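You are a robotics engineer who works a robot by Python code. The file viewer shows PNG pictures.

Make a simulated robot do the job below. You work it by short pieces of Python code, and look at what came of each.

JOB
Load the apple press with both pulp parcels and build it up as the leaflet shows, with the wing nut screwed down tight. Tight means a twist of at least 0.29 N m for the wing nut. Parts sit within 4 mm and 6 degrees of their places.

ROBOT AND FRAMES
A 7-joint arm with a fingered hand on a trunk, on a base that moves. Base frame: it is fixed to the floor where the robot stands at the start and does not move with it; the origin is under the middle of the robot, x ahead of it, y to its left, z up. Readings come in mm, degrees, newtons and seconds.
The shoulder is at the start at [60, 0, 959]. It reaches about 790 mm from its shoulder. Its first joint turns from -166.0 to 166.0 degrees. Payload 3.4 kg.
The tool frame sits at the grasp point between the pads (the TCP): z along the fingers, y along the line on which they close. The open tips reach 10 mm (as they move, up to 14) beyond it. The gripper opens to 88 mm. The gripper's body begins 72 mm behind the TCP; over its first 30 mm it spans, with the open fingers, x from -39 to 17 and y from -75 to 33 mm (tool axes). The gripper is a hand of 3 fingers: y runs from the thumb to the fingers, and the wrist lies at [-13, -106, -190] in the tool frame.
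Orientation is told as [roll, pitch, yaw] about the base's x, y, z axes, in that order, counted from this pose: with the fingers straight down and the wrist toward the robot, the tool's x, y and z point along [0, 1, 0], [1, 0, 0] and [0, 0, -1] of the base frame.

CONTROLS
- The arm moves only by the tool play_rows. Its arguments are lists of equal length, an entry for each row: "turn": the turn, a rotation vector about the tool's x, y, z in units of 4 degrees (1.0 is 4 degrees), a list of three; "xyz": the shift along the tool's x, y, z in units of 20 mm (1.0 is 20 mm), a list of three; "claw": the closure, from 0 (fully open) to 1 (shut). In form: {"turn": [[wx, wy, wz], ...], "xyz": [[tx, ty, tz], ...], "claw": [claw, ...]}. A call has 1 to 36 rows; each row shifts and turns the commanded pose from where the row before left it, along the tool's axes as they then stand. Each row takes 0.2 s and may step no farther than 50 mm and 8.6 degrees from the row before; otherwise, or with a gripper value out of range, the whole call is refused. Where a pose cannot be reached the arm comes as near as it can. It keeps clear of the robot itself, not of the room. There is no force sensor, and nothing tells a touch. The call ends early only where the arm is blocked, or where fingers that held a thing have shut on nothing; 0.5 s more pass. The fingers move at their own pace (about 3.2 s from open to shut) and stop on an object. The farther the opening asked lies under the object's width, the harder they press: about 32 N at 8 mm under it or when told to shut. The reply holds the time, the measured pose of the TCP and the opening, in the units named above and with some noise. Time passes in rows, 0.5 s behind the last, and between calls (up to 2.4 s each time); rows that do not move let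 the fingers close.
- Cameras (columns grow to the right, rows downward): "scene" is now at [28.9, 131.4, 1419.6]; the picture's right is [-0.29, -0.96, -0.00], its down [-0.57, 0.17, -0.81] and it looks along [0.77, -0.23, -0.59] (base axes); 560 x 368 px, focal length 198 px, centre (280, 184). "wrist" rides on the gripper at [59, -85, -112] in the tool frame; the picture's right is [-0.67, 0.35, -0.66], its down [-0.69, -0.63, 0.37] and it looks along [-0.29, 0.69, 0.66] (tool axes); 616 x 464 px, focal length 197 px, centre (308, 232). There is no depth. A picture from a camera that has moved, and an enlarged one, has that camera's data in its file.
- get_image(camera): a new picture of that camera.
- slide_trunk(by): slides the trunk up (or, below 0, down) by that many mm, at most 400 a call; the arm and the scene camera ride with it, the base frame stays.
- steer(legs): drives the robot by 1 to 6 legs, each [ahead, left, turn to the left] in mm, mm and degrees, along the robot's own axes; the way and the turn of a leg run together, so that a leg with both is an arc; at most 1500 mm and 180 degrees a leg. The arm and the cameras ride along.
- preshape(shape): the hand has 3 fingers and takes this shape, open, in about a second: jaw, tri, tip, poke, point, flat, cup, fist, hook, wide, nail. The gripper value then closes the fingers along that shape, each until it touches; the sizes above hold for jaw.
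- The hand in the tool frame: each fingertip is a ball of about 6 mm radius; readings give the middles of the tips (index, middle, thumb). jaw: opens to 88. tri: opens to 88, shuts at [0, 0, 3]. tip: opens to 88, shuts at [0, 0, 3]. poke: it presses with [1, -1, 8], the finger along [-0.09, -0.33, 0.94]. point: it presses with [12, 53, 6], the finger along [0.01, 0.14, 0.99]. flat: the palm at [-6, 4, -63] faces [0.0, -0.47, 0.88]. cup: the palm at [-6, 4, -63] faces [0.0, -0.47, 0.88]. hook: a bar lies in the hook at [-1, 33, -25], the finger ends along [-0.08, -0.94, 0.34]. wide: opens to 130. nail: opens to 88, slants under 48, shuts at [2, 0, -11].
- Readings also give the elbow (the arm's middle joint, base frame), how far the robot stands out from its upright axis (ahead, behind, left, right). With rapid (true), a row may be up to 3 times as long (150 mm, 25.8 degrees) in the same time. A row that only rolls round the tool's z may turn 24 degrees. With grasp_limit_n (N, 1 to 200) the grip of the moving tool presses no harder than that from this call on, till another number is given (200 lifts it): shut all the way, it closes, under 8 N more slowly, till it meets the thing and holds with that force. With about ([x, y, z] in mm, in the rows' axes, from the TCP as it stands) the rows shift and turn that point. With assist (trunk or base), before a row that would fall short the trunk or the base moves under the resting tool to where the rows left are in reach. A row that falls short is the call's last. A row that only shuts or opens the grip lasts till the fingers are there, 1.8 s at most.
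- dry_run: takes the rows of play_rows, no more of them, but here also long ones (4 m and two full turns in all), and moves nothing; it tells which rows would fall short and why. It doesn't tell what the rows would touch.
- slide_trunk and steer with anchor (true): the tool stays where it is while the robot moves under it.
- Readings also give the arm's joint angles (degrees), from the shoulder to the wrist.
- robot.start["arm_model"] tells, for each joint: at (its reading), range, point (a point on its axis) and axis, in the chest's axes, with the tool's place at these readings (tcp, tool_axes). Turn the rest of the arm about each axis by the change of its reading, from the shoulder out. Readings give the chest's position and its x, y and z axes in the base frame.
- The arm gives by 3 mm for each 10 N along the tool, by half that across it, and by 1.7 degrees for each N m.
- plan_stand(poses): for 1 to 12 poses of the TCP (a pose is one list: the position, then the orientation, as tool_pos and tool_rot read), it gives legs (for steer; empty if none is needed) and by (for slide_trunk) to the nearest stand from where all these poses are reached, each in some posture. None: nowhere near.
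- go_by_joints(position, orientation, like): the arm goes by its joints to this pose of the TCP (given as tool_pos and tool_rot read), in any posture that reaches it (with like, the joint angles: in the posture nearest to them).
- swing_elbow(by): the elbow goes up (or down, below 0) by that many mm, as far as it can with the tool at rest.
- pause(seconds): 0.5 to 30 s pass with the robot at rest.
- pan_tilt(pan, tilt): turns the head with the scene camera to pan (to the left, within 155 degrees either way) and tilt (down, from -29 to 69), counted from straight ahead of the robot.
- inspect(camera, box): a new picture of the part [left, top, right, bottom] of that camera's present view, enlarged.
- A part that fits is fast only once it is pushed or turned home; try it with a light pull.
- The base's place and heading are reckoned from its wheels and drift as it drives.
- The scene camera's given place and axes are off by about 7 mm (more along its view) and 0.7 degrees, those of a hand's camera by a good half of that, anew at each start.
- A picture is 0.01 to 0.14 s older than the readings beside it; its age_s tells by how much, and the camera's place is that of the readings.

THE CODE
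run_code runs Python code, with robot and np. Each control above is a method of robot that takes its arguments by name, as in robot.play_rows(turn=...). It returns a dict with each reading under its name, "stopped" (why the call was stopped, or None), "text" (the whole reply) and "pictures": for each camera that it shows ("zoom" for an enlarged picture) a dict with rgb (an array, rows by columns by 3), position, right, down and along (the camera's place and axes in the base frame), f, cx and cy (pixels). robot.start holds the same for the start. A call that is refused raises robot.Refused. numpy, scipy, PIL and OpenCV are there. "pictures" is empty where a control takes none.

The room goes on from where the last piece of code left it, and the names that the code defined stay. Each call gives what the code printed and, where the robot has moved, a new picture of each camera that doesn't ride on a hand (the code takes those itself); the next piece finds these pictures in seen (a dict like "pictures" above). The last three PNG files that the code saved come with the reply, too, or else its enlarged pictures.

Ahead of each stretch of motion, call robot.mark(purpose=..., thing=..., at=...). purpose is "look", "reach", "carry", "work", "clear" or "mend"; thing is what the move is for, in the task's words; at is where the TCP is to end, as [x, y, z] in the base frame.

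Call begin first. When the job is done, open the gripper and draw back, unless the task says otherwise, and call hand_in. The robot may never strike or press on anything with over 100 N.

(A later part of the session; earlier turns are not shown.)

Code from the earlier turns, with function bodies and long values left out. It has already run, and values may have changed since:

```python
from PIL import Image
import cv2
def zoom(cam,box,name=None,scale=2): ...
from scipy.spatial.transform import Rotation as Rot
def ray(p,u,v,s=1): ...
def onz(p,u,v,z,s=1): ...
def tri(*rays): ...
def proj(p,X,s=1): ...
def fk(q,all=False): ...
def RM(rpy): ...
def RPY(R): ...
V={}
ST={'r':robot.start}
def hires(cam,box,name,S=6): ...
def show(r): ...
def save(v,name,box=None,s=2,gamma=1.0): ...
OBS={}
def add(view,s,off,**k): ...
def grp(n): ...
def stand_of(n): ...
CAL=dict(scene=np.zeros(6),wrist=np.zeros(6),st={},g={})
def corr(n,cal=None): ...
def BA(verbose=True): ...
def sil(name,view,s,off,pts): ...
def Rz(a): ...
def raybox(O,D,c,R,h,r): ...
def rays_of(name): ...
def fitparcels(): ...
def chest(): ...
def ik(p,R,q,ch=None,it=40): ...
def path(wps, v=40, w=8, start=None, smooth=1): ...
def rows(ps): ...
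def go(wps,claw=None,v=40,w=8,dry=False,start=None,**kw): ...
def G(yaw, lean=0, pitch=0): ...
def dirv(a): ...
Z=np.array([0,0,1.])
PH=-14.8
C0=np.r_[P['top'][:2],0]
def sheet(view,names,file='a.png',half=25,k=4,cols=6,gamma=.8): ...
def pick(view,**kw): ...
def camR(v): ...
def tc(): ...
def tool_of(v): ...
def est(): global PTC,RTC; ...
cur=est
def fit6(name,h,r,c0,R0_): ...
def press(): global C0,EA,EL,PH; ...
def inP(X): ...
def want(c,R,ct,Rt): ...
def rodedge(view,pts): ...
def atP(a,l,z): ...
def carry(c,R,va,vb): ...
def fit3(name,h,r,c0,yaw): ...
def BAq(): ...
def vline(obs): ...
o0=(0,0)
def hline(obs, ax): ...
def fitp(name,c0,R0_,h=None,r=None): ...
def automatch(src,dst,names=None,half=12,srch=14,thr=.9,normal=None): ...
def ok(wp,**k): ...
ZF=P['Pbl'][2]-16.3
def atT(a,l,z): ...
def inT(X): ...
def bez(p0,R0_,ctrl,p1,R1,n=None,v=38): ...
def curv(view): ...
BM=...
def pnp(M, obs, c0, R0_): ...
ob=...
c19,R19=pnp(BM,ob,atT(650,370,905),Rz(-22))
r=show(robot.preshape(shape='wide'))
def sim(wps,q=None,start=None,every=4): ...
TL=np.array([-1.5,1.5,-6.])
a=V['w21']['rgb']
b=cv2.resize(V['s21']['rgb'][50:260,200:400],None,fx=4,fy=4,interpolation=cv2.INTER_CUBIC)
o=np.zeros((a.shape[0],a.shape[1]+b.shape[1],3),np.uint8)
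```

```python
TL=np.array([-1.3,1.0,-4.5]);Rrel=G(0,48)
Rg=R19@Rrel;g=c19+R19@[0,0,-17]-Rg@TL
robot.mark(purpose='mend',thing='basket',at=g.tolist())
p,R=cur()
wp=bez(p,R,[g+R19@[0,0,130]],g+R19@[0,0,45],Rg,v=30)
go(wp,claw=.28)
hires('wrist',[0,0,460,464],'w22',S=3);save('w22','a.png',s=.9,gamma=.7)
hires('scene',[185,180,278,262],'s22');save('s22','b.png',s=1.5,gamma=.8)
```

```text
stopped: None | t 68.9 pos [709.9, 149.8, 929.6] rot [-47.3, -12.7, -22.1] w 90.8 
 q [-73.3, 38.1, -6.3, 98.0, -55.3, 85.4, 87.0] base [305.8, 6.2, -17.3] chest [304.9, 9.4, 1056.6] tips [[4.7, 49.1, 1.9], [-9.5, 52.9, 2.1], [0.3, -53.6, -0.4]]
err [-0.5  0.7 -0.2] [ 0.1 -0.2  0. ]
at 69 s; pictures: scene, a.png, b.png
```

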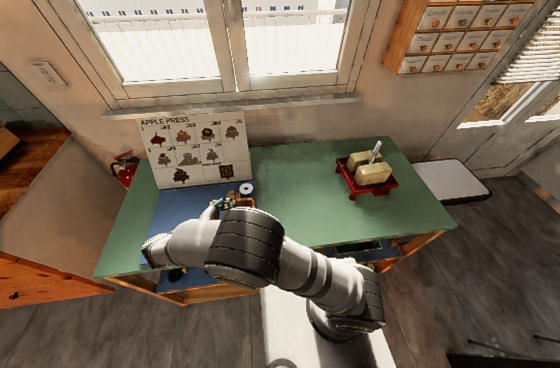

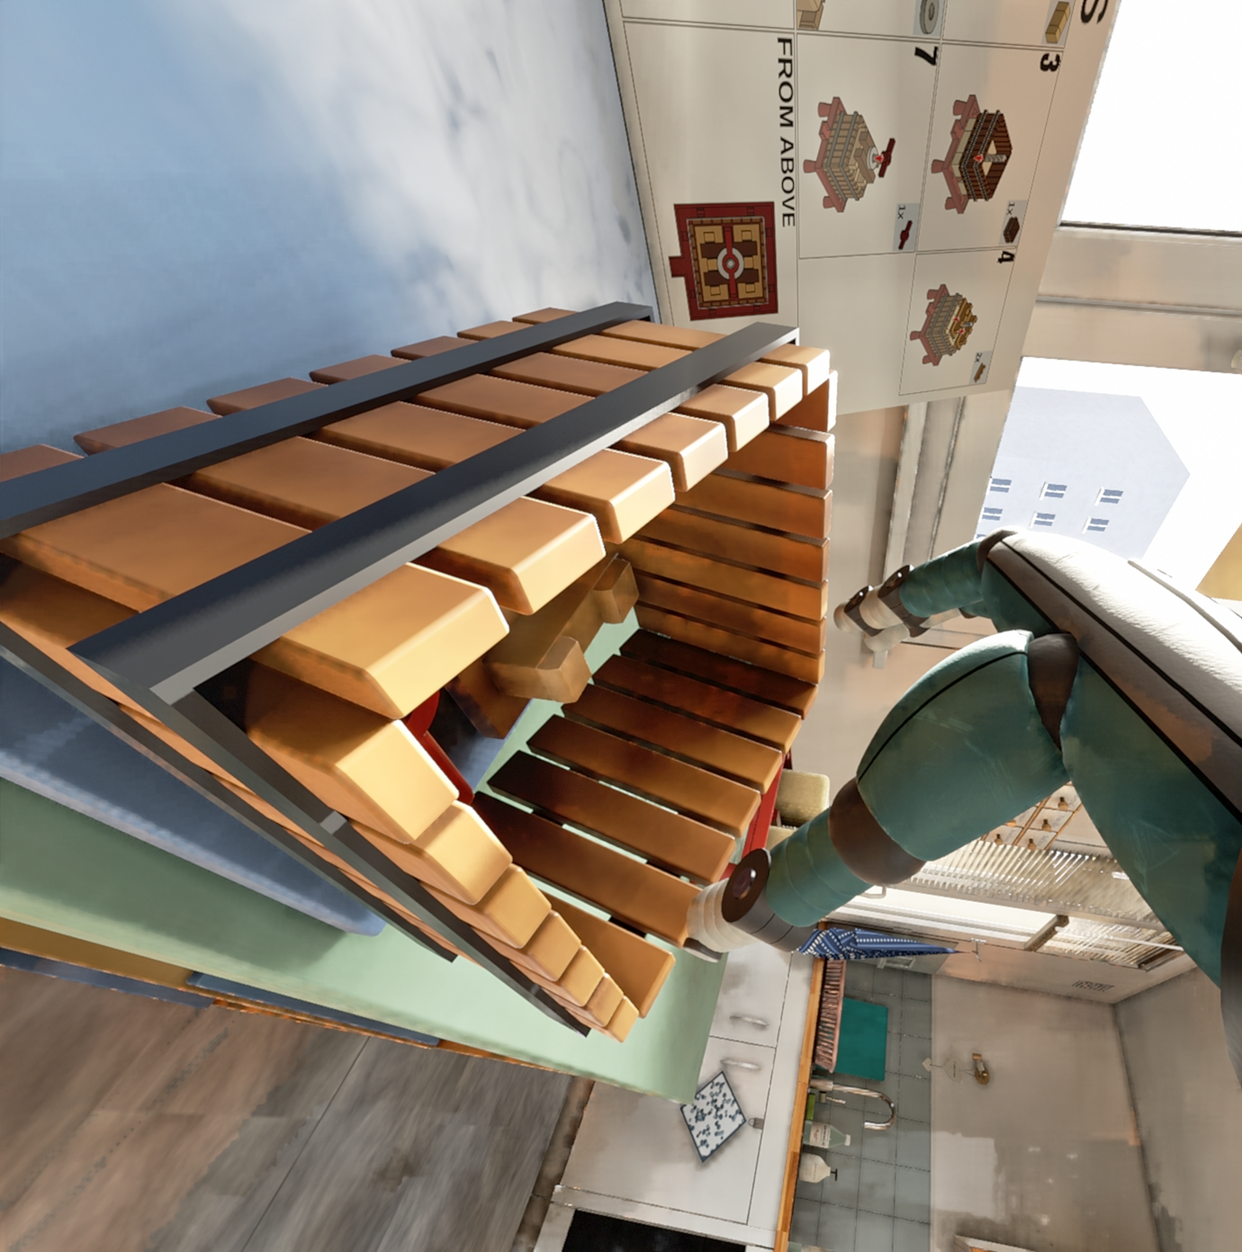

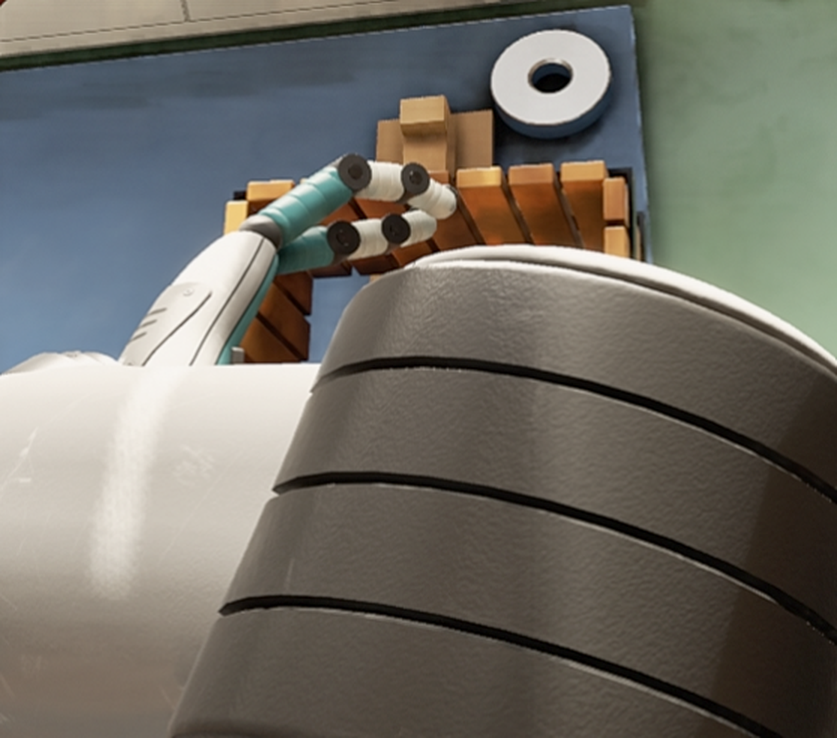

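```python
add('w22',.9,o0,Atl=(773,202),Atr=(778,313),Abr=(691,321),Abl=(674,204),Ac=(730,264),L4br=(900,394),L4tr=(987,388),LTR=(1009,389))
add('s22',1.5,o0,matbr=(632,4),washer=(551,76));BAq()
ob2=ob+[('w22',.9,o0,dict(Hfl=(149,688),Hfl2=(66,648),Hbl=(799,326),Hbl2=(757,321),Gbl=(651,306),Gbl2=(614,301),Blb=(830,350),Blf=(364,669),Bfl=(334,764),Bfr=(622,1043),Brf=(643,1018),Hfr=(586,1037))),('s22',1.5,o0,dict(Bbr=(604,160),Bbl=(248,183),Hbr=(630,167)))]
c22,R22=pnp(BM,ob2,c19,R19)
p,R=curv('w22')
def toolpt(view,u,w,s,x,p,R):
    o,d=ray(corr(view),u,w,s);o=R.T@(o-p);d=R.T@d;return o+d*(x-o[0])/d[0]
for n,uv,x in [('midPIP',(353,172),-22),('midDIP',(415,180),-18),('midtip',(442,201),-9.5),('idxPIP',(343,238),-2),('idxDIP',(395,229),-2),('idxtip',(420,225),4.7),('midMCP',(260,232),-17)]: print(n,toolpt('s22',*uv,1.5,x,p,R))
print(R.T@ray(corr('s22'),400,200,1.5)[1])
for n,uv,x in [('idxPIP',(896,577),15),('idxDIP',(857,601),12),('thIP',(744,884),8),('nail',(708,956),0)]: print(n,toolpt('w22',*uv,.9,x,p,R))
```

```text
cost 205.4 686 {0: array([-1.58,  0.63,  0.13]), 3: array([ 0.32,  0.08, -0.07])} ["w19 1.61 [('LTR', 3.0), ('Atl', 4.1)]", "w7 1.64 [('LBof', 3.7)]", "w9 1.6 [('L7br', 3.1)]"]
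press [ 717.3 -452.8    0. ] -15.03 top [ 717.7 -453.2 1013.7] rim 854.9
c [718.1 149.8 905.3] inP [-155.5  582.2  905.3] rpy [ -0.  -13.2 -22.3] res [0.3 0.3 0.4 1.  1.4 0.5 0.4 0.8 0.4 0.3 0.3 0.6 0.1 0.2 0.6 0.6 1.  1.2 0.2 0.2 0.4 0.4 0.9 1.1]
midPIP [-22.   50.9 -39.1]
midDIP [-18.   54.8 -12.4]
midtip [-9.5 52.8  4. ]
idxPIP [ -2.   34.4 -30.9]
idxDIP [ -2.   41.6 -10.6]
idxtip [ 4.7 47.9  3.6]
midMCP [-17.   24.9 -69. ]
[0.8 0.4 0.5]
idxPIP [ 15.   34.9 -31.1]
idxDIP [12.  41.5 -9.5]
thIP [  8.  -49.9 -16.5]
nail [  0.  -59.6  -1.3]
at 69 s; pictures: none, as the robot has not moved
```

```python
Rg=R22@Rrel;g=c22+R22@[0,0,-19]-Rg@TL
go([(g+R22@[0,0,25],Rg,12),(g,Rg,9)],start=curv('w22'))
go([(g,Rg)]*4,claw=0.0,start=(g,Rg))
hires('wrist',[0,40,460,464],'w23',S=3);save('w23','a.png',s=.8,gamma=.7)
p,R=cur();print([R22.T@(p+R@t-c22) for t in ST['r']['fingertips']])
```

```text
stopped: None | t 70.5 pos [721.7, 147.0, 883.4] rot [-48.0, -12.8, -22.4] w 91.7 
 q [-72.0, 46.7, -6.6, 94.1, -55.5, 82.3, 90.0] base [305.8, 6.3, -17.3] chest [304.8, 9.3, 1056.6] tips [[4.7, 49.1, 1.9], [-9.5, 52.9, 2.1], [0.3, -53.6, -0.4]]
err [-0.1  1.4  0.9] [ 0.2  0.4 -0.1]
stopped: None | t 72.9 pos [721.3, 146.8, 881.5] rot [-47.9, -12.8, -22.4] w 125.5 
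 q [-72.0, 46.8, -6.7, 94.3, -55.6, 82.1, 90.4] base [305.8, 6.3, -17.3] chest [305.2, 9.3, 1056.6] tips [[5.0, 69.5, -10.9], [-9.2, 66.0, -7.8], [-7.7, -54.3, -2.9]]
err [ 0.3  1.1 -0.7] [ 0.2  0.3 -0.1]
[array([ 68.3,   9.9, -20.5]), array([ 64.8,  -1.9, -12. ]), array([-55.5,  -4.2, -15.7])]
at 73 s; pictures: scene, a.png
```

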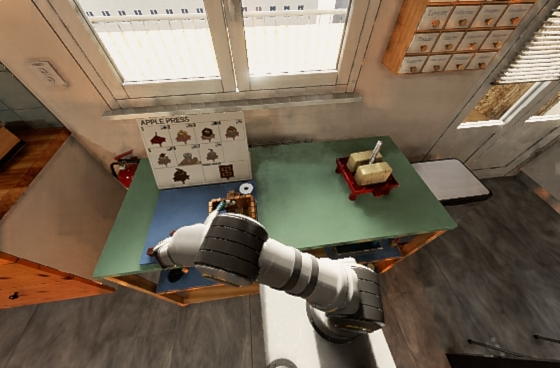

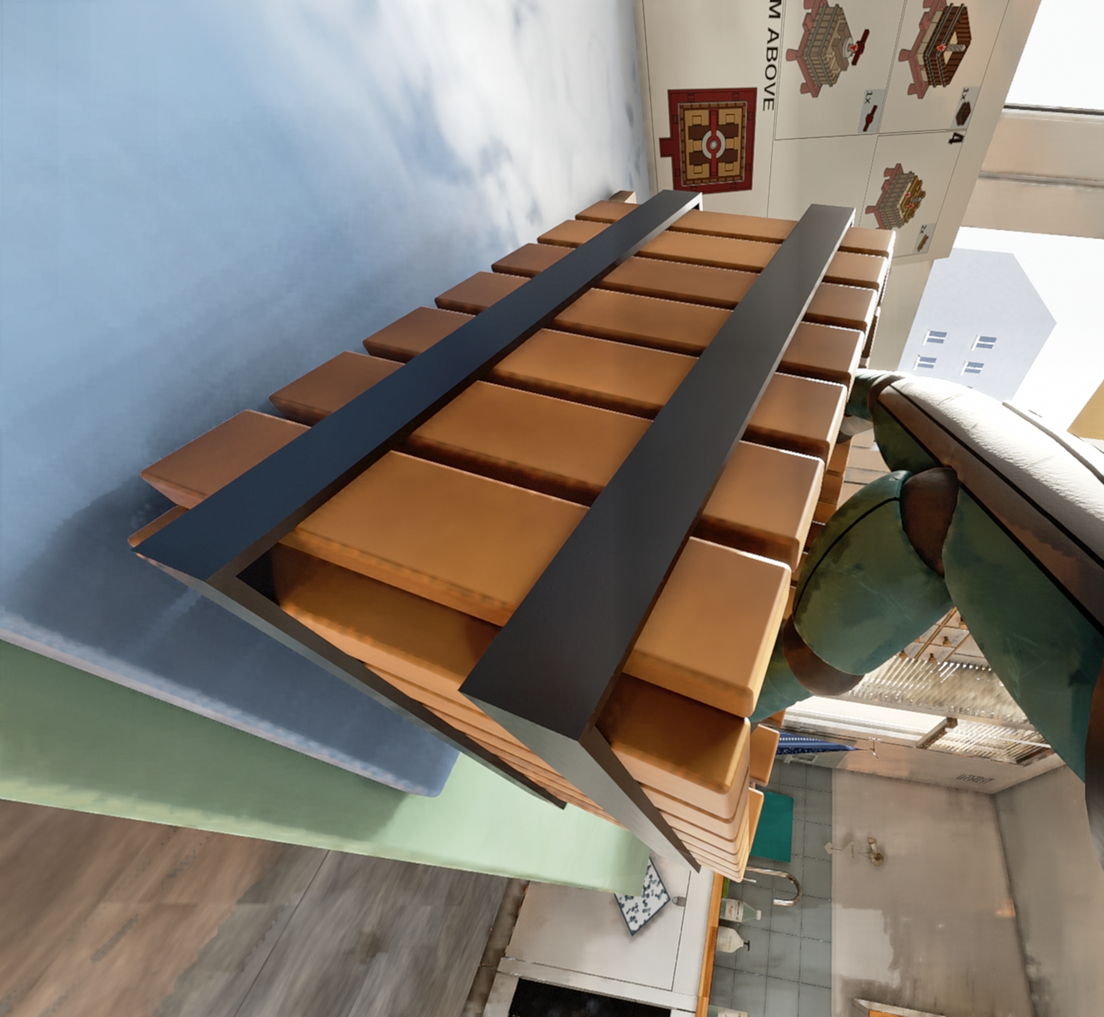

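```python
o23=dict(Hfl=(579,741),Hfl2=(458,689),Hbl=(856,208),Hbl2=(812,204),Gbl=(702,194),Gbl2=(661,189),Gfl=(205,582),Gfl2=(131,550),Hfr=(702,872),Gfr=(567,808),Blb=(895,231),Bfr=(741,882))
c23,R23=pnp(BM,[('w23',.8,o0,o23)],c22,R22)
p,R=cur();print([R23.T@(p+R@t-c23) for t in ST['r']['fingertips']])
def track(src,dst,pts,s,half=22,srch=70):
    ga=cv2.cvtColor(V[src]['rgb'],cv2.COLOR_RGB2GRAY);A=V[src]['rgb'].astype(np.float32)**.6;B=V[dst]['rgb'].astype(np.float32)**.6;out={};sh=[]
    for n,(u,w) in pts.items():
        c=(u/s-.5,w/s-.5);T=cv2.getRectSubPix(A,(2*half+1,)*2,c);I=cv2.getRectSubPix(B,(2*(half+srch)+1,)*2,c)
        C=cv2.matchTemplate(I,T,cv2.TM_CCOEFF_NORMED);y,x=np.unravel_index(C.argmax(),C.shape)
        if C[y,x]>.75: out[n]=(u+(x-srch)*s,w+(y-srch)*s)
        sh.append((n,int(x-srch),int(y-srch),round(float(C[y,x]),2)))
    print(sh);return out
u=R23[:,2]
go([(p+3*u,R),(p+8*u,R),(p+14*u,R),(p+20*u,R)])
hires('wrist',[0,40,460,464],'w24',S=3);save('w24','a.png',s=.8,gamma=.7)
o24=track('w23','w24',o23,.8)
if len(o24)>4:
    c24,R24=pnp(BM,[('w24',.8,o0,o24)],c23,R23);p,R=cur();print([R24.T@(p+R@t-c24) for t in ST['r']['fingertips']])
```

```text
c [723.6 147.4 912.2] inP [-149.7  581.3  912.2] rpy [ -3.5 -11.5 -18.7] res [0.3 0.2 0.4 0.2 0.4 1.2 0.2 0.5 0.5 0.5 0.1 0.4]
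[array([ 62.2,   7.4, -23.7]), array([ 57.8,  -4.5, -15.9]), array([-62.3,   0.8, -22.8])]
stopped: None | t 74.3 pos [718.3, 147.7, 901.4] rot [-48.0, -13.0, -22.4] w 126.1 
 q [-72.5, 43.9, -6.7, 95.2, -55.5, 83.6, 88.9] base [305.8, 6.2, -17.3] chest [305.1, 9.4, 1056.6] tips [[5.1, 70.2, -12.0], [-9.5, 69.8, -9.2], [-10.2, -51.9, -3.2]]
err [ 0.7 -1.4 -0.2] [-0.1 -0.2  0. ]
[('Hfl', 51, 40, 0.98), ('Hfl2', 48, 39, 0.92), ('Hbl', -14, 51, 0.53), ('Hbl2', 8, -4, 0.99), ('Gbl', 5, -6, 0.97), ('Gbl2', -32, 12, 0.8), ('Gfl', 35, 36, 0.95), ('Gfl2', 29, 35, 0.72), ('Hfr', 5, -21, 0.72), ('Gfr', 12, -11, 0.94), ('Blb', 70, -4, 0.75), ('Bfr', 8, -15, 0.77)]
c [721.8 146.6 932.9] inP [-151.1  580.1  932.9] rpy [ -2.8 -11.  -17. ] res [ 0.6  0.2  0.4  0.6 11.6  0.3  0.7  0.6]
[array([ 61.6,   7.5, -23.3]), array([ 59.8,  -4.5, -14.7]), array([-61.6,   2. , -22.3])]
at 74 s; pictures: scene, a.png
```

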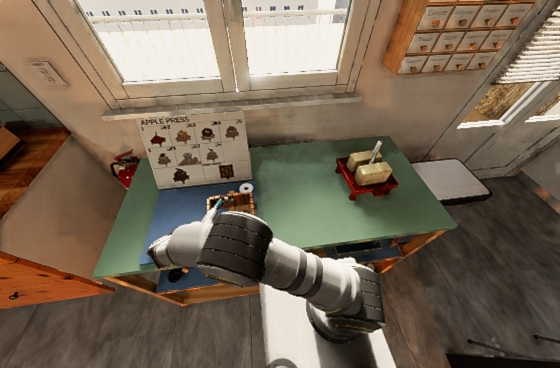

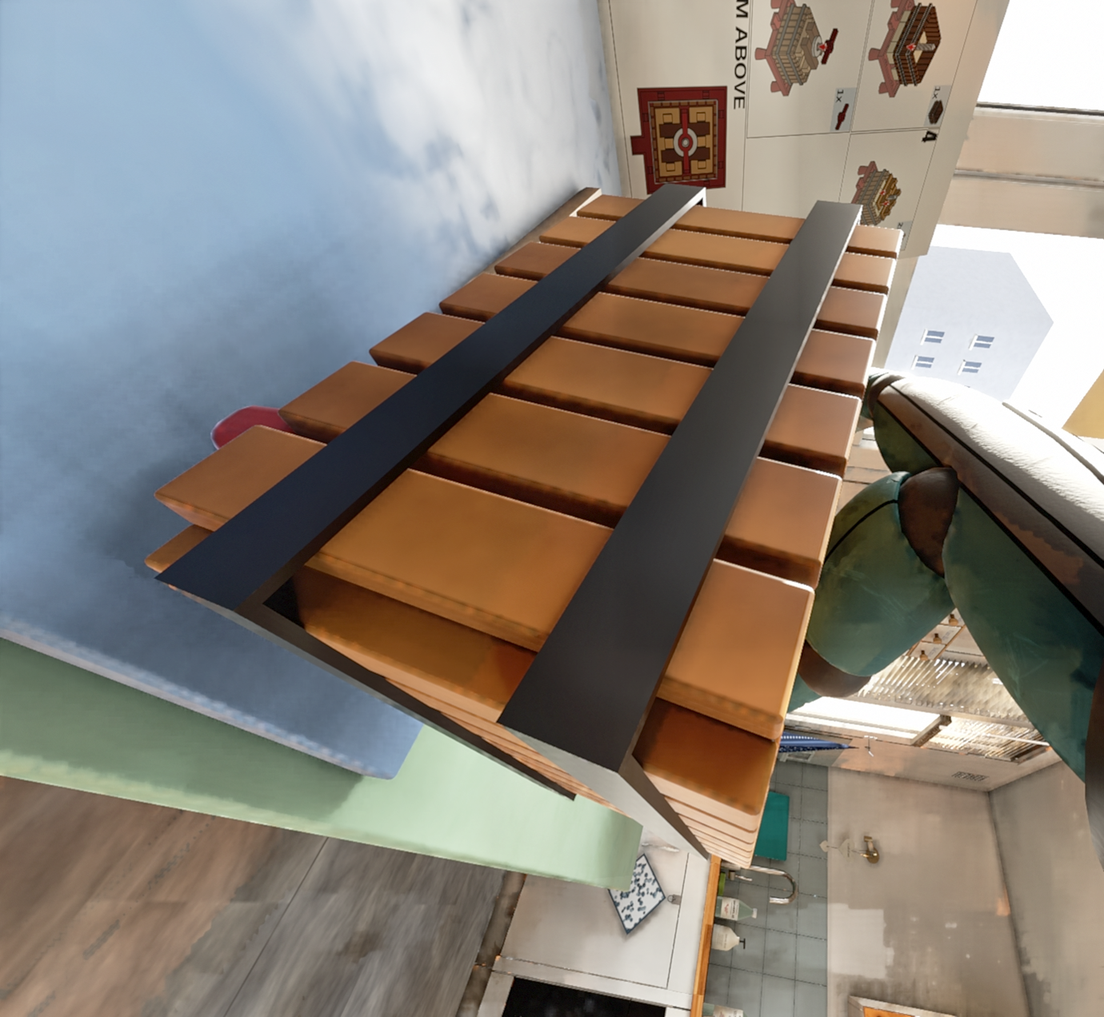

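```python
o24=dict(Hfl=(619,773),Hfl2=(497,721),Hbl=(862,206),Hbl2=(818,200),Gbl=(706,189),Gbl2=(665,183),Gfl=(233,611),Gfl2=(155,578),Gfr=(577,799),Blb=(903,230))
c24,R24=pnp(BM,[('w24',.8,o0,o24)],c23,R23);p,R=cur()
for n,t in dict(palm=(-29,0,-72),palmsq=(-39,9,-60),cam=(59,-85,-112),palmrad=(17,-40,-85)).items(): print(n,R24.T@(p+R@t-c24))
pa,Ra=want(c24,R24,c24+[0,0,25],Rz(-17));pb_,Rb=want(c24,R24,atT(770,110,945),Rz(PH))
robot.mark(purpose='carry',thing='basket',at=atP(0,0,915).tolist())
wp=bez(p,R,[],pa,Ra,n=6)+bez(pa,Ra,[(pa+pb_)/2+10*Z+25*dirv(-17.8)],pb_,Rb,n=16)
if ok(wp):
    go(wp)
    hires('wrist',[0,40,460,464],'w25',S=3);save('w25','a.png',s=.8,gamma=.7)
    o25=track('w24','w25',o24,.8,srch=40)
    if len(o25)>4:
        c25,R25=pnp(BM,[('w25',.8,o0,o25)],*carry(c24,R24,'w24','w25'));p,R=cur();print([R25.T@(p+R@t-c25) for t in ST['r']['fingertips']])
```

```text
c [722.1 146.9 933.1] inP [-151.   580.4  933.1] rpy [ -2.8 -10.9 -16.9] res [0.3 0.2 0.4 0.  0.5 0.8 0.2 0.5 0.5 0.1]
palm [-8.7 33.6 40.3]
palmsq [-1.2 17.2 39.5]
cam [-83.5 130.9   1.6]
palmrad [-43.8  78.3  14.7]
22 every row is in reach
stopped: None | t 79.3 pos [757.3, -127.0, 913.4] rot [-46.4, -1.5, -20.4] w 126.1 
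 q [-45.5, 24.5, -22.4, 121.8, -77.7, 46.1, 76.6] base [305.8, 6.3, -17.3] chest [304.2, 8.3, 1057.2] tips [[4.8, 70.7, -12.5], [-9.2, 70.2, -11.1], [-10.9, -51.4, -1.6]]
err [ 0.3  0.3 -1.1] [-0.1  0.4  0.1]
[('Hfl', 9, -4, 0.95), ('Hfl2', 12, -4, 0.98), ('Hbl', 40, 0, 0.46), ('Hbl2', 5, -4, 0.98), ('Gbl', 3, -5, 0.68), ('Gbl2', 39, 6, 0.27), ('Gfl', 11, -5, 0.97), ('Gfl2', 10, -5, 0.91), ('Gfr', -1, -10, 0.54), ('Blb', 6, -1, 0.6)]
c [ 768.8 -129.9  944.2] inP [-34.1 325.2 944.2] rpy [  0.3   0.3 -14.7] res [0.1 0.1 0.  0.1 0.1]
[array([ 60.6,   5.9, -23.3]), array([ 58.8,  -4.6, -14.1]), array([-62.8,  -0.7, -23.4])]
at 79 s; pictures: scene, a.png
```

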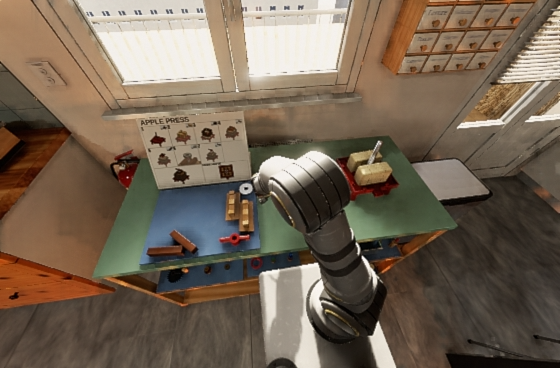

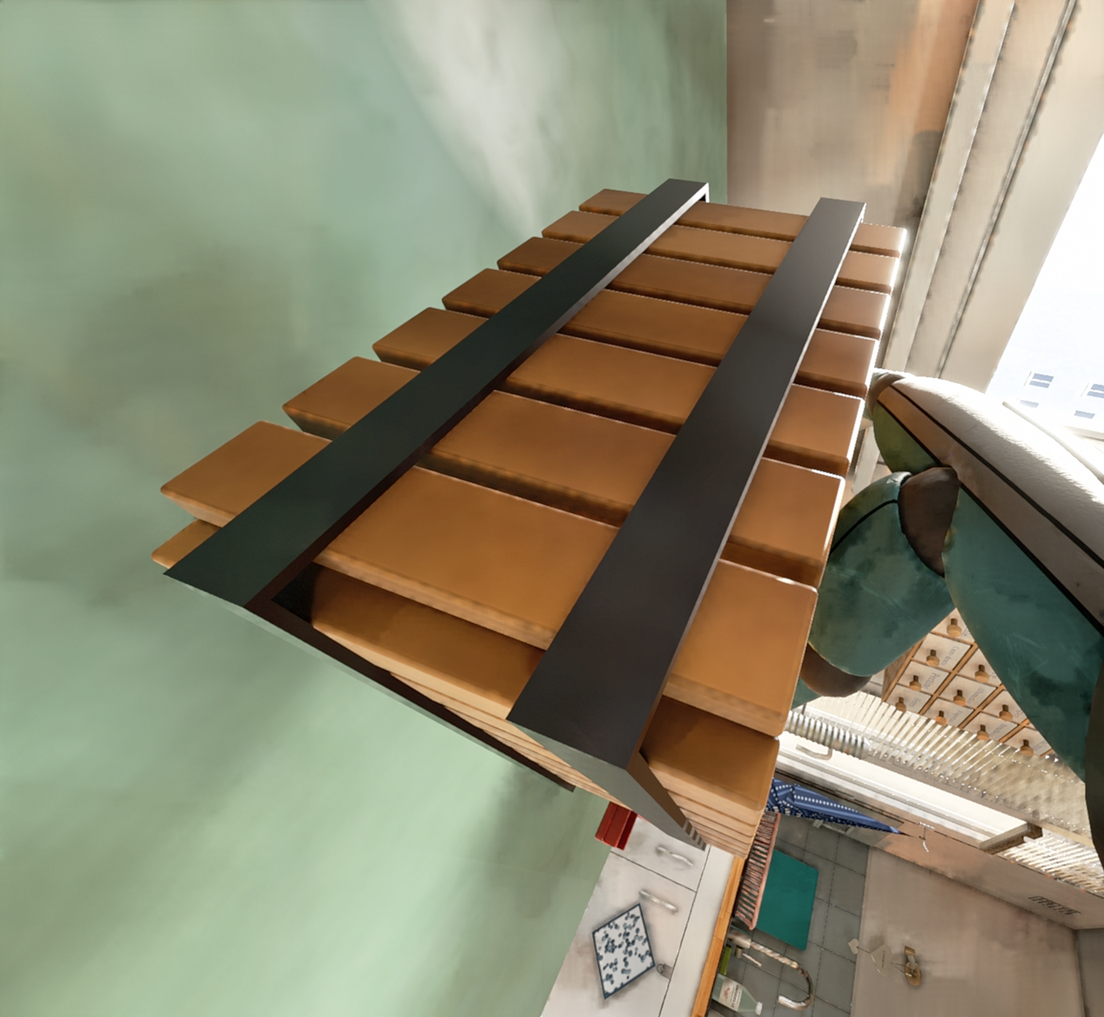

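```python
o25=dict(Hfl=(627,769),Hfl2=(506,718),Hbl=(866,203),Hbl2=(821,197),Gbl=(709,184),Gbl2=(669,178),Gfl=(243,606),Gfl2=(163,572),Gfr=(574,791),Blb=(907,230),Bfr=(745,858))
c25,R25=pnp(BM,[('w25',.8,o0,o25)],c25,R25)
p,R=cur();pt,Rt=want(c25,R25,atP(0,0,0),Rz(PH));off=pt-C0
f=lambda a,l,z:atP(a,l,z)+off
wp=bez(p,R,[f(-10,190,970),f(0,230,1150),f(0,110,1140)],f(0,0,1132),Rt,n=22)+bez(f(0,0,1132),Rt,[],f(-.5,1,1031),Rt,n=8)
print([tuple(inP(w_[0]-off)[1:].round().tolist()) for w_ in wp])
if ok(wp):
    go(wp)
    hires('wrist',[0,40,460,464],'w26',S=3);save('w26','a.png',s=.8,gamma=.7)
    hires('scene',[315,115,408,205],'s26');save('s26','b.png',s=1.5,gamma=.8)
```

```text
c [ 769.  -130.7  943.3] inP [-33.6 324.4 943.3] rpy [  0.8   0.2 -14.4] res [0.3 0.2 0.1 0.3 0.4 0.5 0.1 0.4 0.3 0.3 0.1]
[(318.0, 945.0), (305.0, 949.0), (287.0, 957.0), (271.0, 969.0), (256.0, 983.0), (244.0, 998.0), (232.0, 1015.0), (221.0, 1032.0), (211.0, 1049.0), (200.0, 1066.0), (187.0, 1082.0), (173.0, 1097.0), (158.0, 1109.0), (140.0, 1120.0), (121.0, 1127.0), (101.0, 1132.0), (81.0, 1134.0), (61.0, 1135.0), (41.0, 1134.0), (20.0, 1133.0), (7.0, 1132.0), (0.0, 1132.0), (0.0, 1126.0), (0.0, 1115.0), (0.0, 1098.0), (1.0, 1082.0), (1.0, 1065.0), (1.0, 1048.0), (1.0, 1037.0), (1.0, 1031.0)]
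30 every row is in reach
stopped: None | t 85.9 pos [706.6, -449.0, 1001.8] rot [-46.8, -2.1, -20.7] w 126.4 
 q [-15.2, 29.8, -50.4, 104.3, -38.8, 0.4, 6.8] base [305.8, 6.3, -17.3] chest [305.4, 7.7, 1056.7] tips [[5.0, 70.8, -13.6], [-9.2, 70.2, -11.1], [-10.7, -50.2, -2.8]]
err [ 0.  -1.3  0.7] [ 0.2 -0.4  0.3]
at 86 s; pictures: scene, a.png, b.png
```

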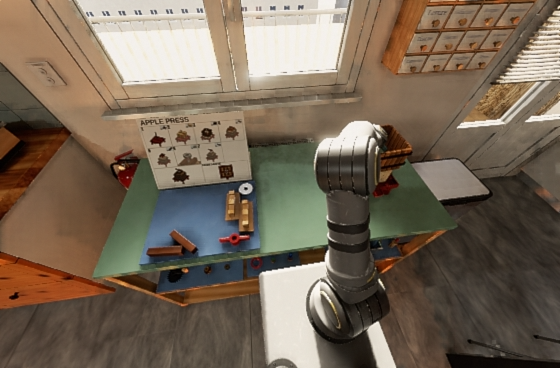

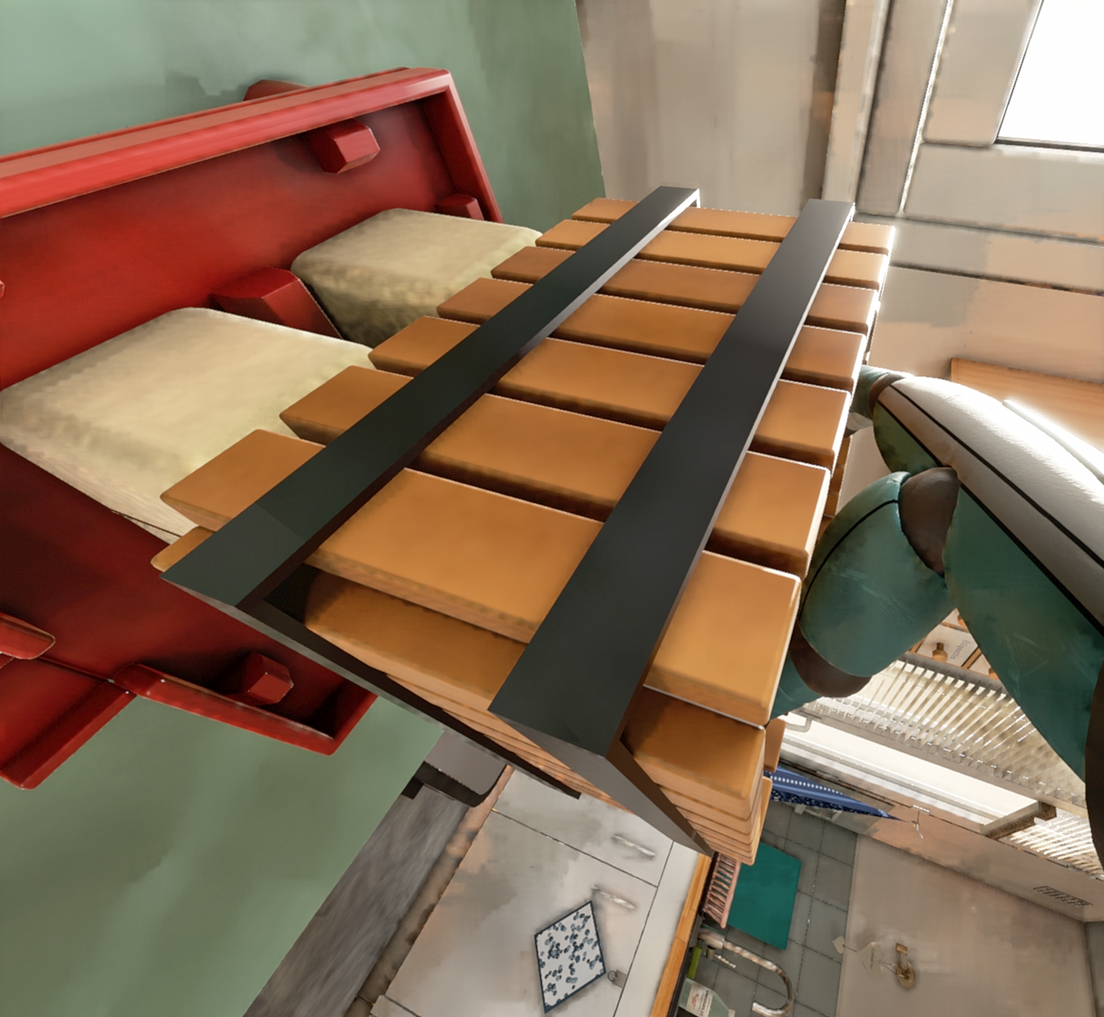

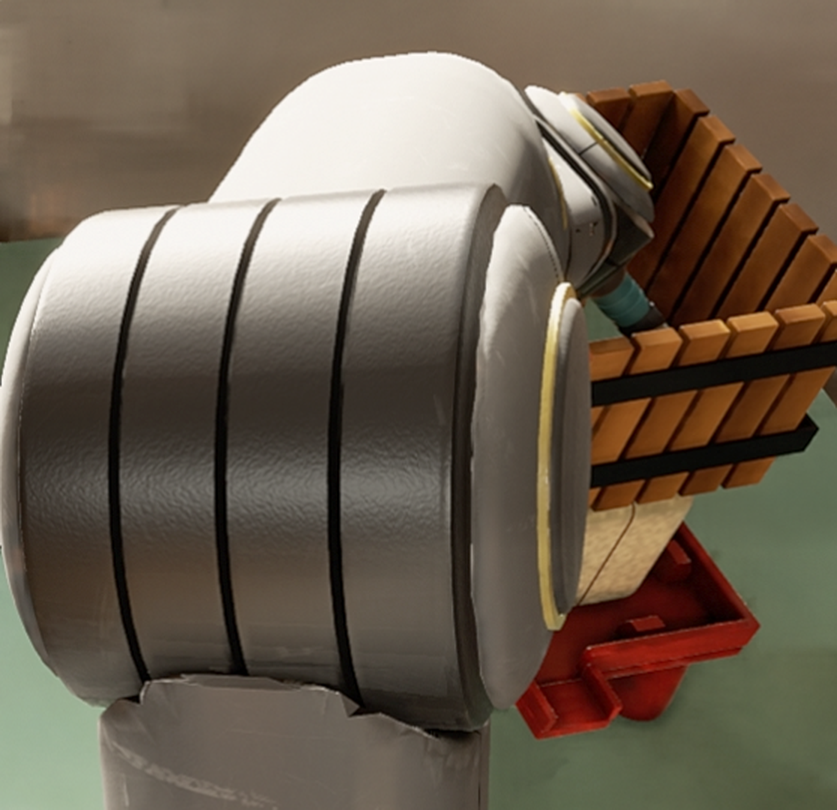

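```python
add('w26',.8,o0,Pbl=(449,69),LBob=(370,127),LBib=(380,150),LBif=(352,161),LBof=(340,137),Rbl=(298,278),Rfl=(262,297),Pfr=(331,756),FRil=(266,672),FRir=(288,670),FRor=(292,686),FRol=(267,689))
for n in ['FRil','FRir','FRor','FRol']: OBS.pop(('w26',n))
automatch('s1p','s26',['Pfr','FRil','FRir','FRor','FRol','RFof'],thr=.85);BAq();print(CAL['g']['w26'])
o26=dict(Hfl=(603,758),Hfl2=(486,709),Hbl=(855,203),Hbl2=(809,199),Gbl=(699,190),Gbl2=(659,185),Gfl=(235,606),Gfl2=(159,576),Gfr=(581,800),Blb=(896,227),Bfr=(752,865),Hfr=(713,857))
ob26=[('w26',.8,o0,o26),('s26',1.5,o0,dict(Bbr=(666,79),Brb=(692,88),Gfr=(820,429),Gfr2=(804,450),botr=(759,481)))]
c26,R26=pnp(BM,ob26[:1],*carry(c25,R25,'w25','w26'))
c26,R26=pnp(BM,ob26,c26,R26);p,R=curv('w26');print([R26.T@(p+R@t-c26) for t in ST['r']['fingertips']])
print('bottom centre',inP(c26+R26@[0,0,-99]))
for n,t in dict(palm=(-29,0,-72),palmsq=(-39,9,-60),midMCP=(-12,25,-69)).items(): print(n,R26.T@(p+R@t-c26))
```

```text
s26 5 matched, mean shift [-0.3 -0.2]
cost 226.9 712 {0: array([-1.62,  0.51,  0.14]), 3: array([ 0.24, -0.08, -0.07])} ["w19 1.61 [('Atl', 4.1)]", "w26 3.16 [('LBif', 4.9), ('LBof', 6.5)]", "w7 1.58 [('LBof', 3.4)]", "w9 1.58 [('L7br', 3.1)]"]
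press [ 717.2 -452.9    0. ] -15.01 top [ 717.6 -453.3 1014.1] rim 855.4
[-0.2 -0.4  0.   0.  -0.   0. ]
c [ 716.2 -452.3 1031.5] inP [  -1.1    0.3 1031.5] rpy [ -1.8   0.2 -15.2] res [0.2 0.2 0.4 0.5 0.3 0.8 0.1 0.4 0.5 0.4 0.3 0.3]
c [ 716.2 -452.3 1031.5] inP [  -1.2    0.3 1031.5] rpy [ -1.6   0.2 -15.3] res [0.2 0.2 0.3 0.5 0.3 0.9 0.1 0.2 0.8 0.3 0.1 0.6 0.4 0.7 0.6 0.4 0.5]
[array([ 61.7,   8.2, -21.2]), array([ 59.7,  -3.4, -12.9]), array([-60.6,   1.1, -22.1])]
bottom centre [ -1.6  -2.5 932.5]
palm [-9.5 32.7 41.4]
palmsq [-1.9 16.3 40.4]
midMCP [16.9 40.  28.1]
at 86 s; pictures: none, as the robot has not moved
```

```python
OBS.pop(('w26','LBif'));OBS.pop(('w26','LBof'))
cb=c26+R26@[0,0,-99];Rtb=Rz(PH)@Rot.from_euler('x',-.4,degrees=True).as_matrix()
pt,Rt=want(cb,R26,atP(-.5,.2,0),Rtb)
go([(pt+926*Z,Rt),(pt+920*Z,Rt),(pt+900*Z,Rt,5),(pt+870*Z,Rt,10)])
hires('wrist',[0,40,460,464],'w27',S=3)
o27=track('w26','w27',o26,.8,srch=30)
save('w27','a.png',s=.8,gamma=.7)
```

```text
stopped: None | t 88.3 pos [707.3, -449.2, 937.7] rot [-46.0, -2.2, -20.7] w 126.4 
 q [-17.8, 42.7, -55.0, 106.2, -31.1, -9.9, 9.9] base [305.8, 6.2, -17.3] chest [305.5, 7.6, 1056.7] tips [[5.0, 70.8, -13.6], [-9.2, 70.2, -11.1], [-10.7, -50.2, -2.8]]
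err [-0.4 -0.8 -2. ] [-0.3  0.1 -0.3]
[('Hfl', 4, 3, 0.99), ('Hfl2', 3, 2, 0.99), ('Hbl', 15, -29, 0.58), ('Hbl2', 11, -24, 0.53), ('Gbl', 1, -1, 0.83), ('Gbl2', 1, -1, 0.88), ('Gfl', 1, 1, 0.91), ('Gfl2', -1, 0, 0.9), ('Gfr', -2, -1, 0.98), ('Blb', 1, 3, 0.68), ('Bfr', 24, -29, 0.57), ('Hfr', 30, 23, 0.47)]
at 88 s; pictures: scene, a.png
```

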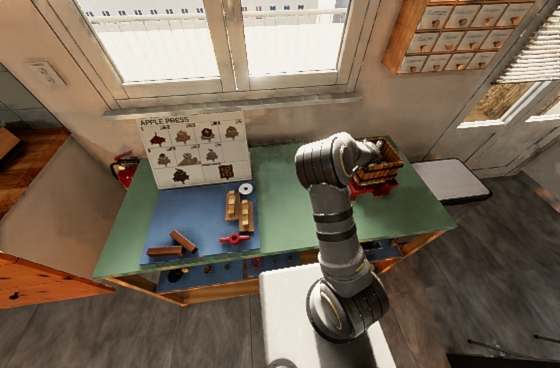

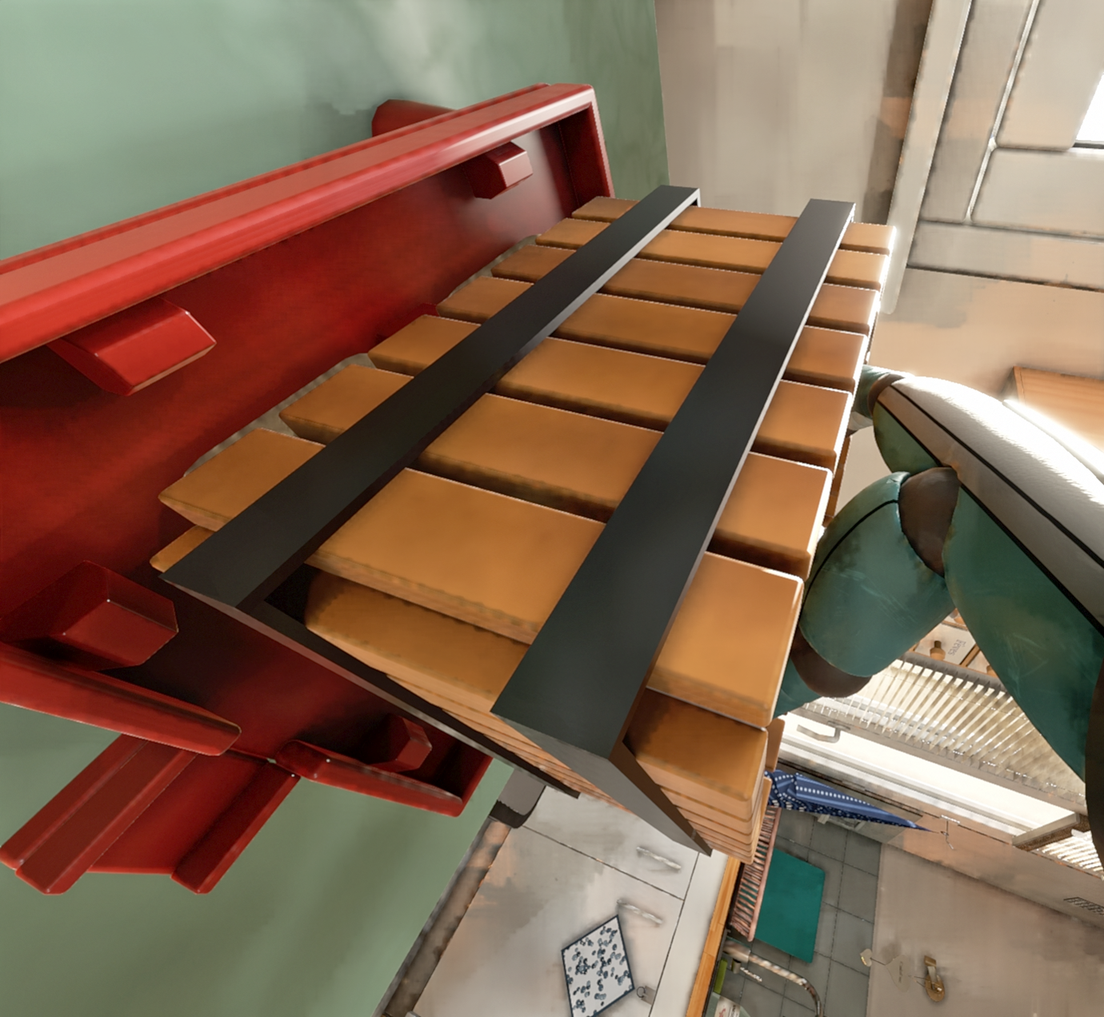

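```python
add('w27',.8,o0,Pbl=(594,85),LBob=(526,150),LBib=(533,173),LFob=(188,313),LFib=(216,343),LFif=(134,389),LFof=(92,352),FLil=(109,600),FLir=(177,631),FLor=(141,664),FLol=(60,637))
hires('scene',[325,120,418,205],'s27');save('s27','b.png',s=1.5,gamma=.8)
BAq();print(CAL['g']['w27'])
o27.update(Hbl=(855,203),Hbl2=(810,198),Hfr=(711,856),Bfr=(751,863))
c27,R27=pnp(BM,[('w27',.8,o0,o27)],*carry(c26,R26,'w26','w27'));cb=c27+R27@[0,0,-99];print(inP(cb),ZF)
pt,Rt=want(cb,R27,atP(0,0,0),Rz(PH))
if np.linalg.norm(inP(cb)[:2])<3:
    go([(pt+850*Z,Rt,7),(pt+840*Z,Rt,4)])
    hires('wrist',[0,40,460,464],'w28',S=3);o28=track('w27','w28',o27,.8,srch=50)
    hires('scene',[325,120,418,205],'s28');save('s28','b.png',s=1.5,gamma=.8);save('w28','a.png',s=.6,gamma=.7)
    if len(o28)>4: c28,R28=pnp(BM,[('w28',.8,o0,o28)],*carry(c27,R27,'w27','w28'))
```

```text
cost 221.0 730 {0: array([-1.71,  0.51,  0.14]), 3: array([ 0.11, -0.13, -0.06])} ["w19 1.61 [('LTR', 3.0), ('Atl', 4.1)]", "w27 1.76 [('LFob', 3.8)]", "w7 1.65 [('LBof', 3.6)]", "w9 1.58 [('L7br', 3.1)]"]
press [ 717.2 -453.1    0. ] -15.0 top [ 717.5 -453.5 1013.9] rim 855.3
[ 0.6  0.3 -0.1 -0.   0.  -0. ]
c [ 716.1 -453.   967.7] inP [ -1.1  -0.2 967.7] rpy [ -0.4   0.1 -15.2] res [0.3 0.2 0.6 0.5 0.1 0.4 0.4 0.3 0.3 0.1 0.2]
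[ -1.2  -0.9 868.7] 838.9234814695001
stopped: None | t 90.1 pos [708.6, -448.4, 912.4] rot [-45.5, -2.0, -20.6] w 125.8 
 q [-17.8, 48.2, -55.1, 106.0, -27.5, -13.1, 10.6] base [305.8, 6.2, -17.3] chest [305.2, 8.0, 1056.8] tips [[3.9, 71.5, -12.7], [-10.3, 69.9, -8.9], [-10.7, -50.2, -2.8]]
err [0.4 0.5 3.3] [ 0.   0.2 -0. ]
[('Hfl', -18, -16, 0.97), ('Hfl2', -13, -13, 0.94), ('Gbl', -3, 7, 0.93), ('Gbl2', -12, -14, 0.45), ('Gfl', 2, -5, 0.86), ('Gfl2', 6, -3, 0.58), ('Gfr', 7, 5, 0.98), ('Hbl', 40, 50, 0.67), ('Hbl2', -5, 3, 0.98), ('Hfr', 6, 5, 0.92), ('Bfr', 14, 8, 0.73)]
c [ 718.1 -452.6  942.1] inP [  0.8   0.7 942.1] rpy [ -1.6  -0.1 -15.3] res [0.2 0.2 0.4 0.  0.4 0.4 0.4]
at 90 s; pictures: scene, b.png, a.png
```

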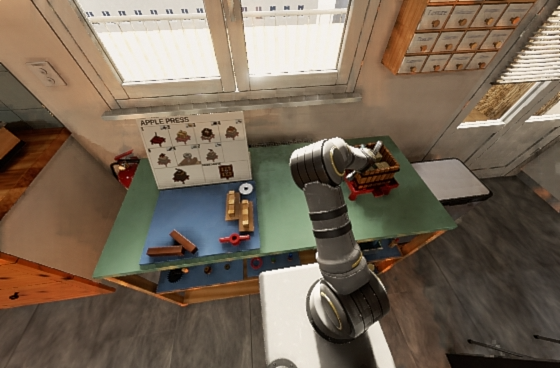

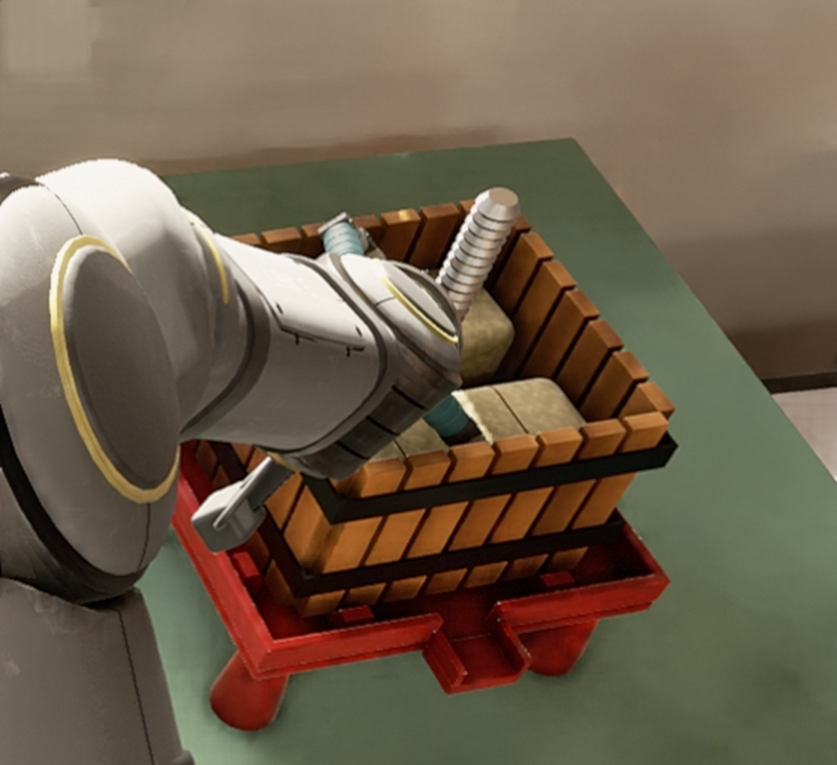

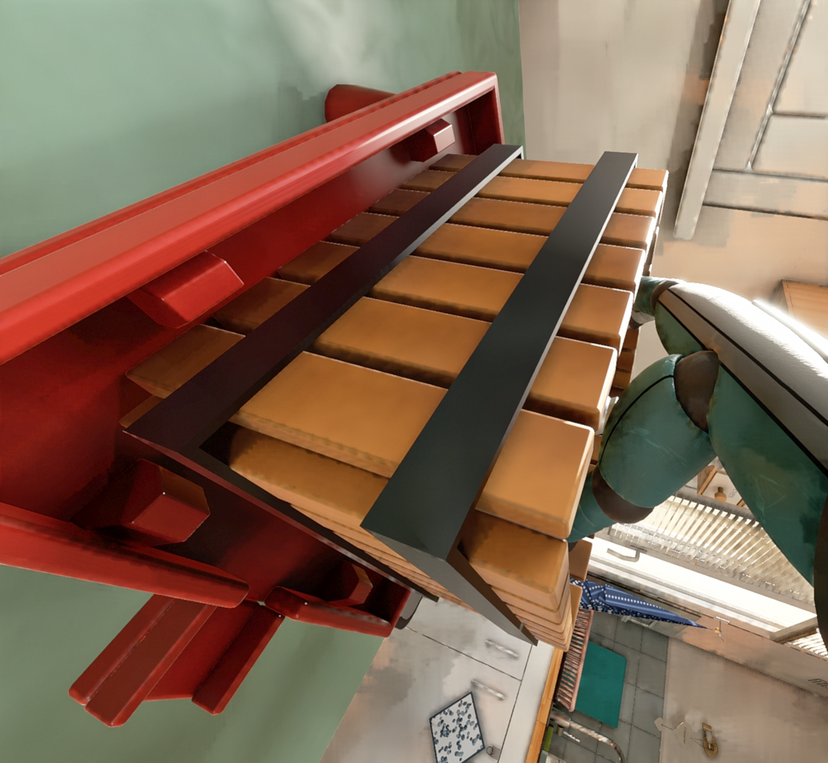

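```python
Rr=Rz(PH)@G(0,47);pr=atP(0,0.5,938.5-16.5)-Rr@TL
p,R=cur();print(inP(p),inP(pr))
rv=Rot.from_matrix(R.T@Rr).as_rotvec()
wp=[(p+(pr-p)*k,R@Rot.from_rotvec(rv*k).as_matrix()) for k in(.25,.5,.75,1)]+[(pr+1.5*Z,Rr),(pr+3*Z,Rr),(pr+5*Z+1*EL,Rr),(pr+10*Z+2*EL,Rr),(pr+25*Z+6*EL,Rr),(pr+50*Z+25*EL,Rr)]
cl=[1-w/130 for w in(125,120,115,110,104,98,93)]
robot.mark(purpose='clear',thing='basket',at=wp[-1][0].tolist())
go(wp,claw=cl)
hires('wrist',[0,40,460,464],'w29',S=3);save('w29','a.png',s=.7,gamma=.7)
hires('scene',[135,175,270,262],'s29');save('s29','b.png',s=2,gamma=.8)
```

```text
[ -9.3   2.5 912.1] [ -1.   -1.9 918. ]
stopped: None | t 92.7 pos [721.6, -429.2, 966.2] rot [-46.9, -0.3, -15.1] w 91.6 
 q [-18.2, 34.3, -51.9, 107.3, -38.4, -6.6, 6.8] base [305.7, 6.3, -17.3] chest [305.1, 8.0, 1056.7] tips [[4.9, 48.3, 3.1], [-8.9, 53.1, 2.3], [0.4, -53.3, 0.3]]
err [-0.8  2.1 -1.5] [ 0.  -0.3 -0.1]
at 93 s; pictures: scene, a.png, b.png
```

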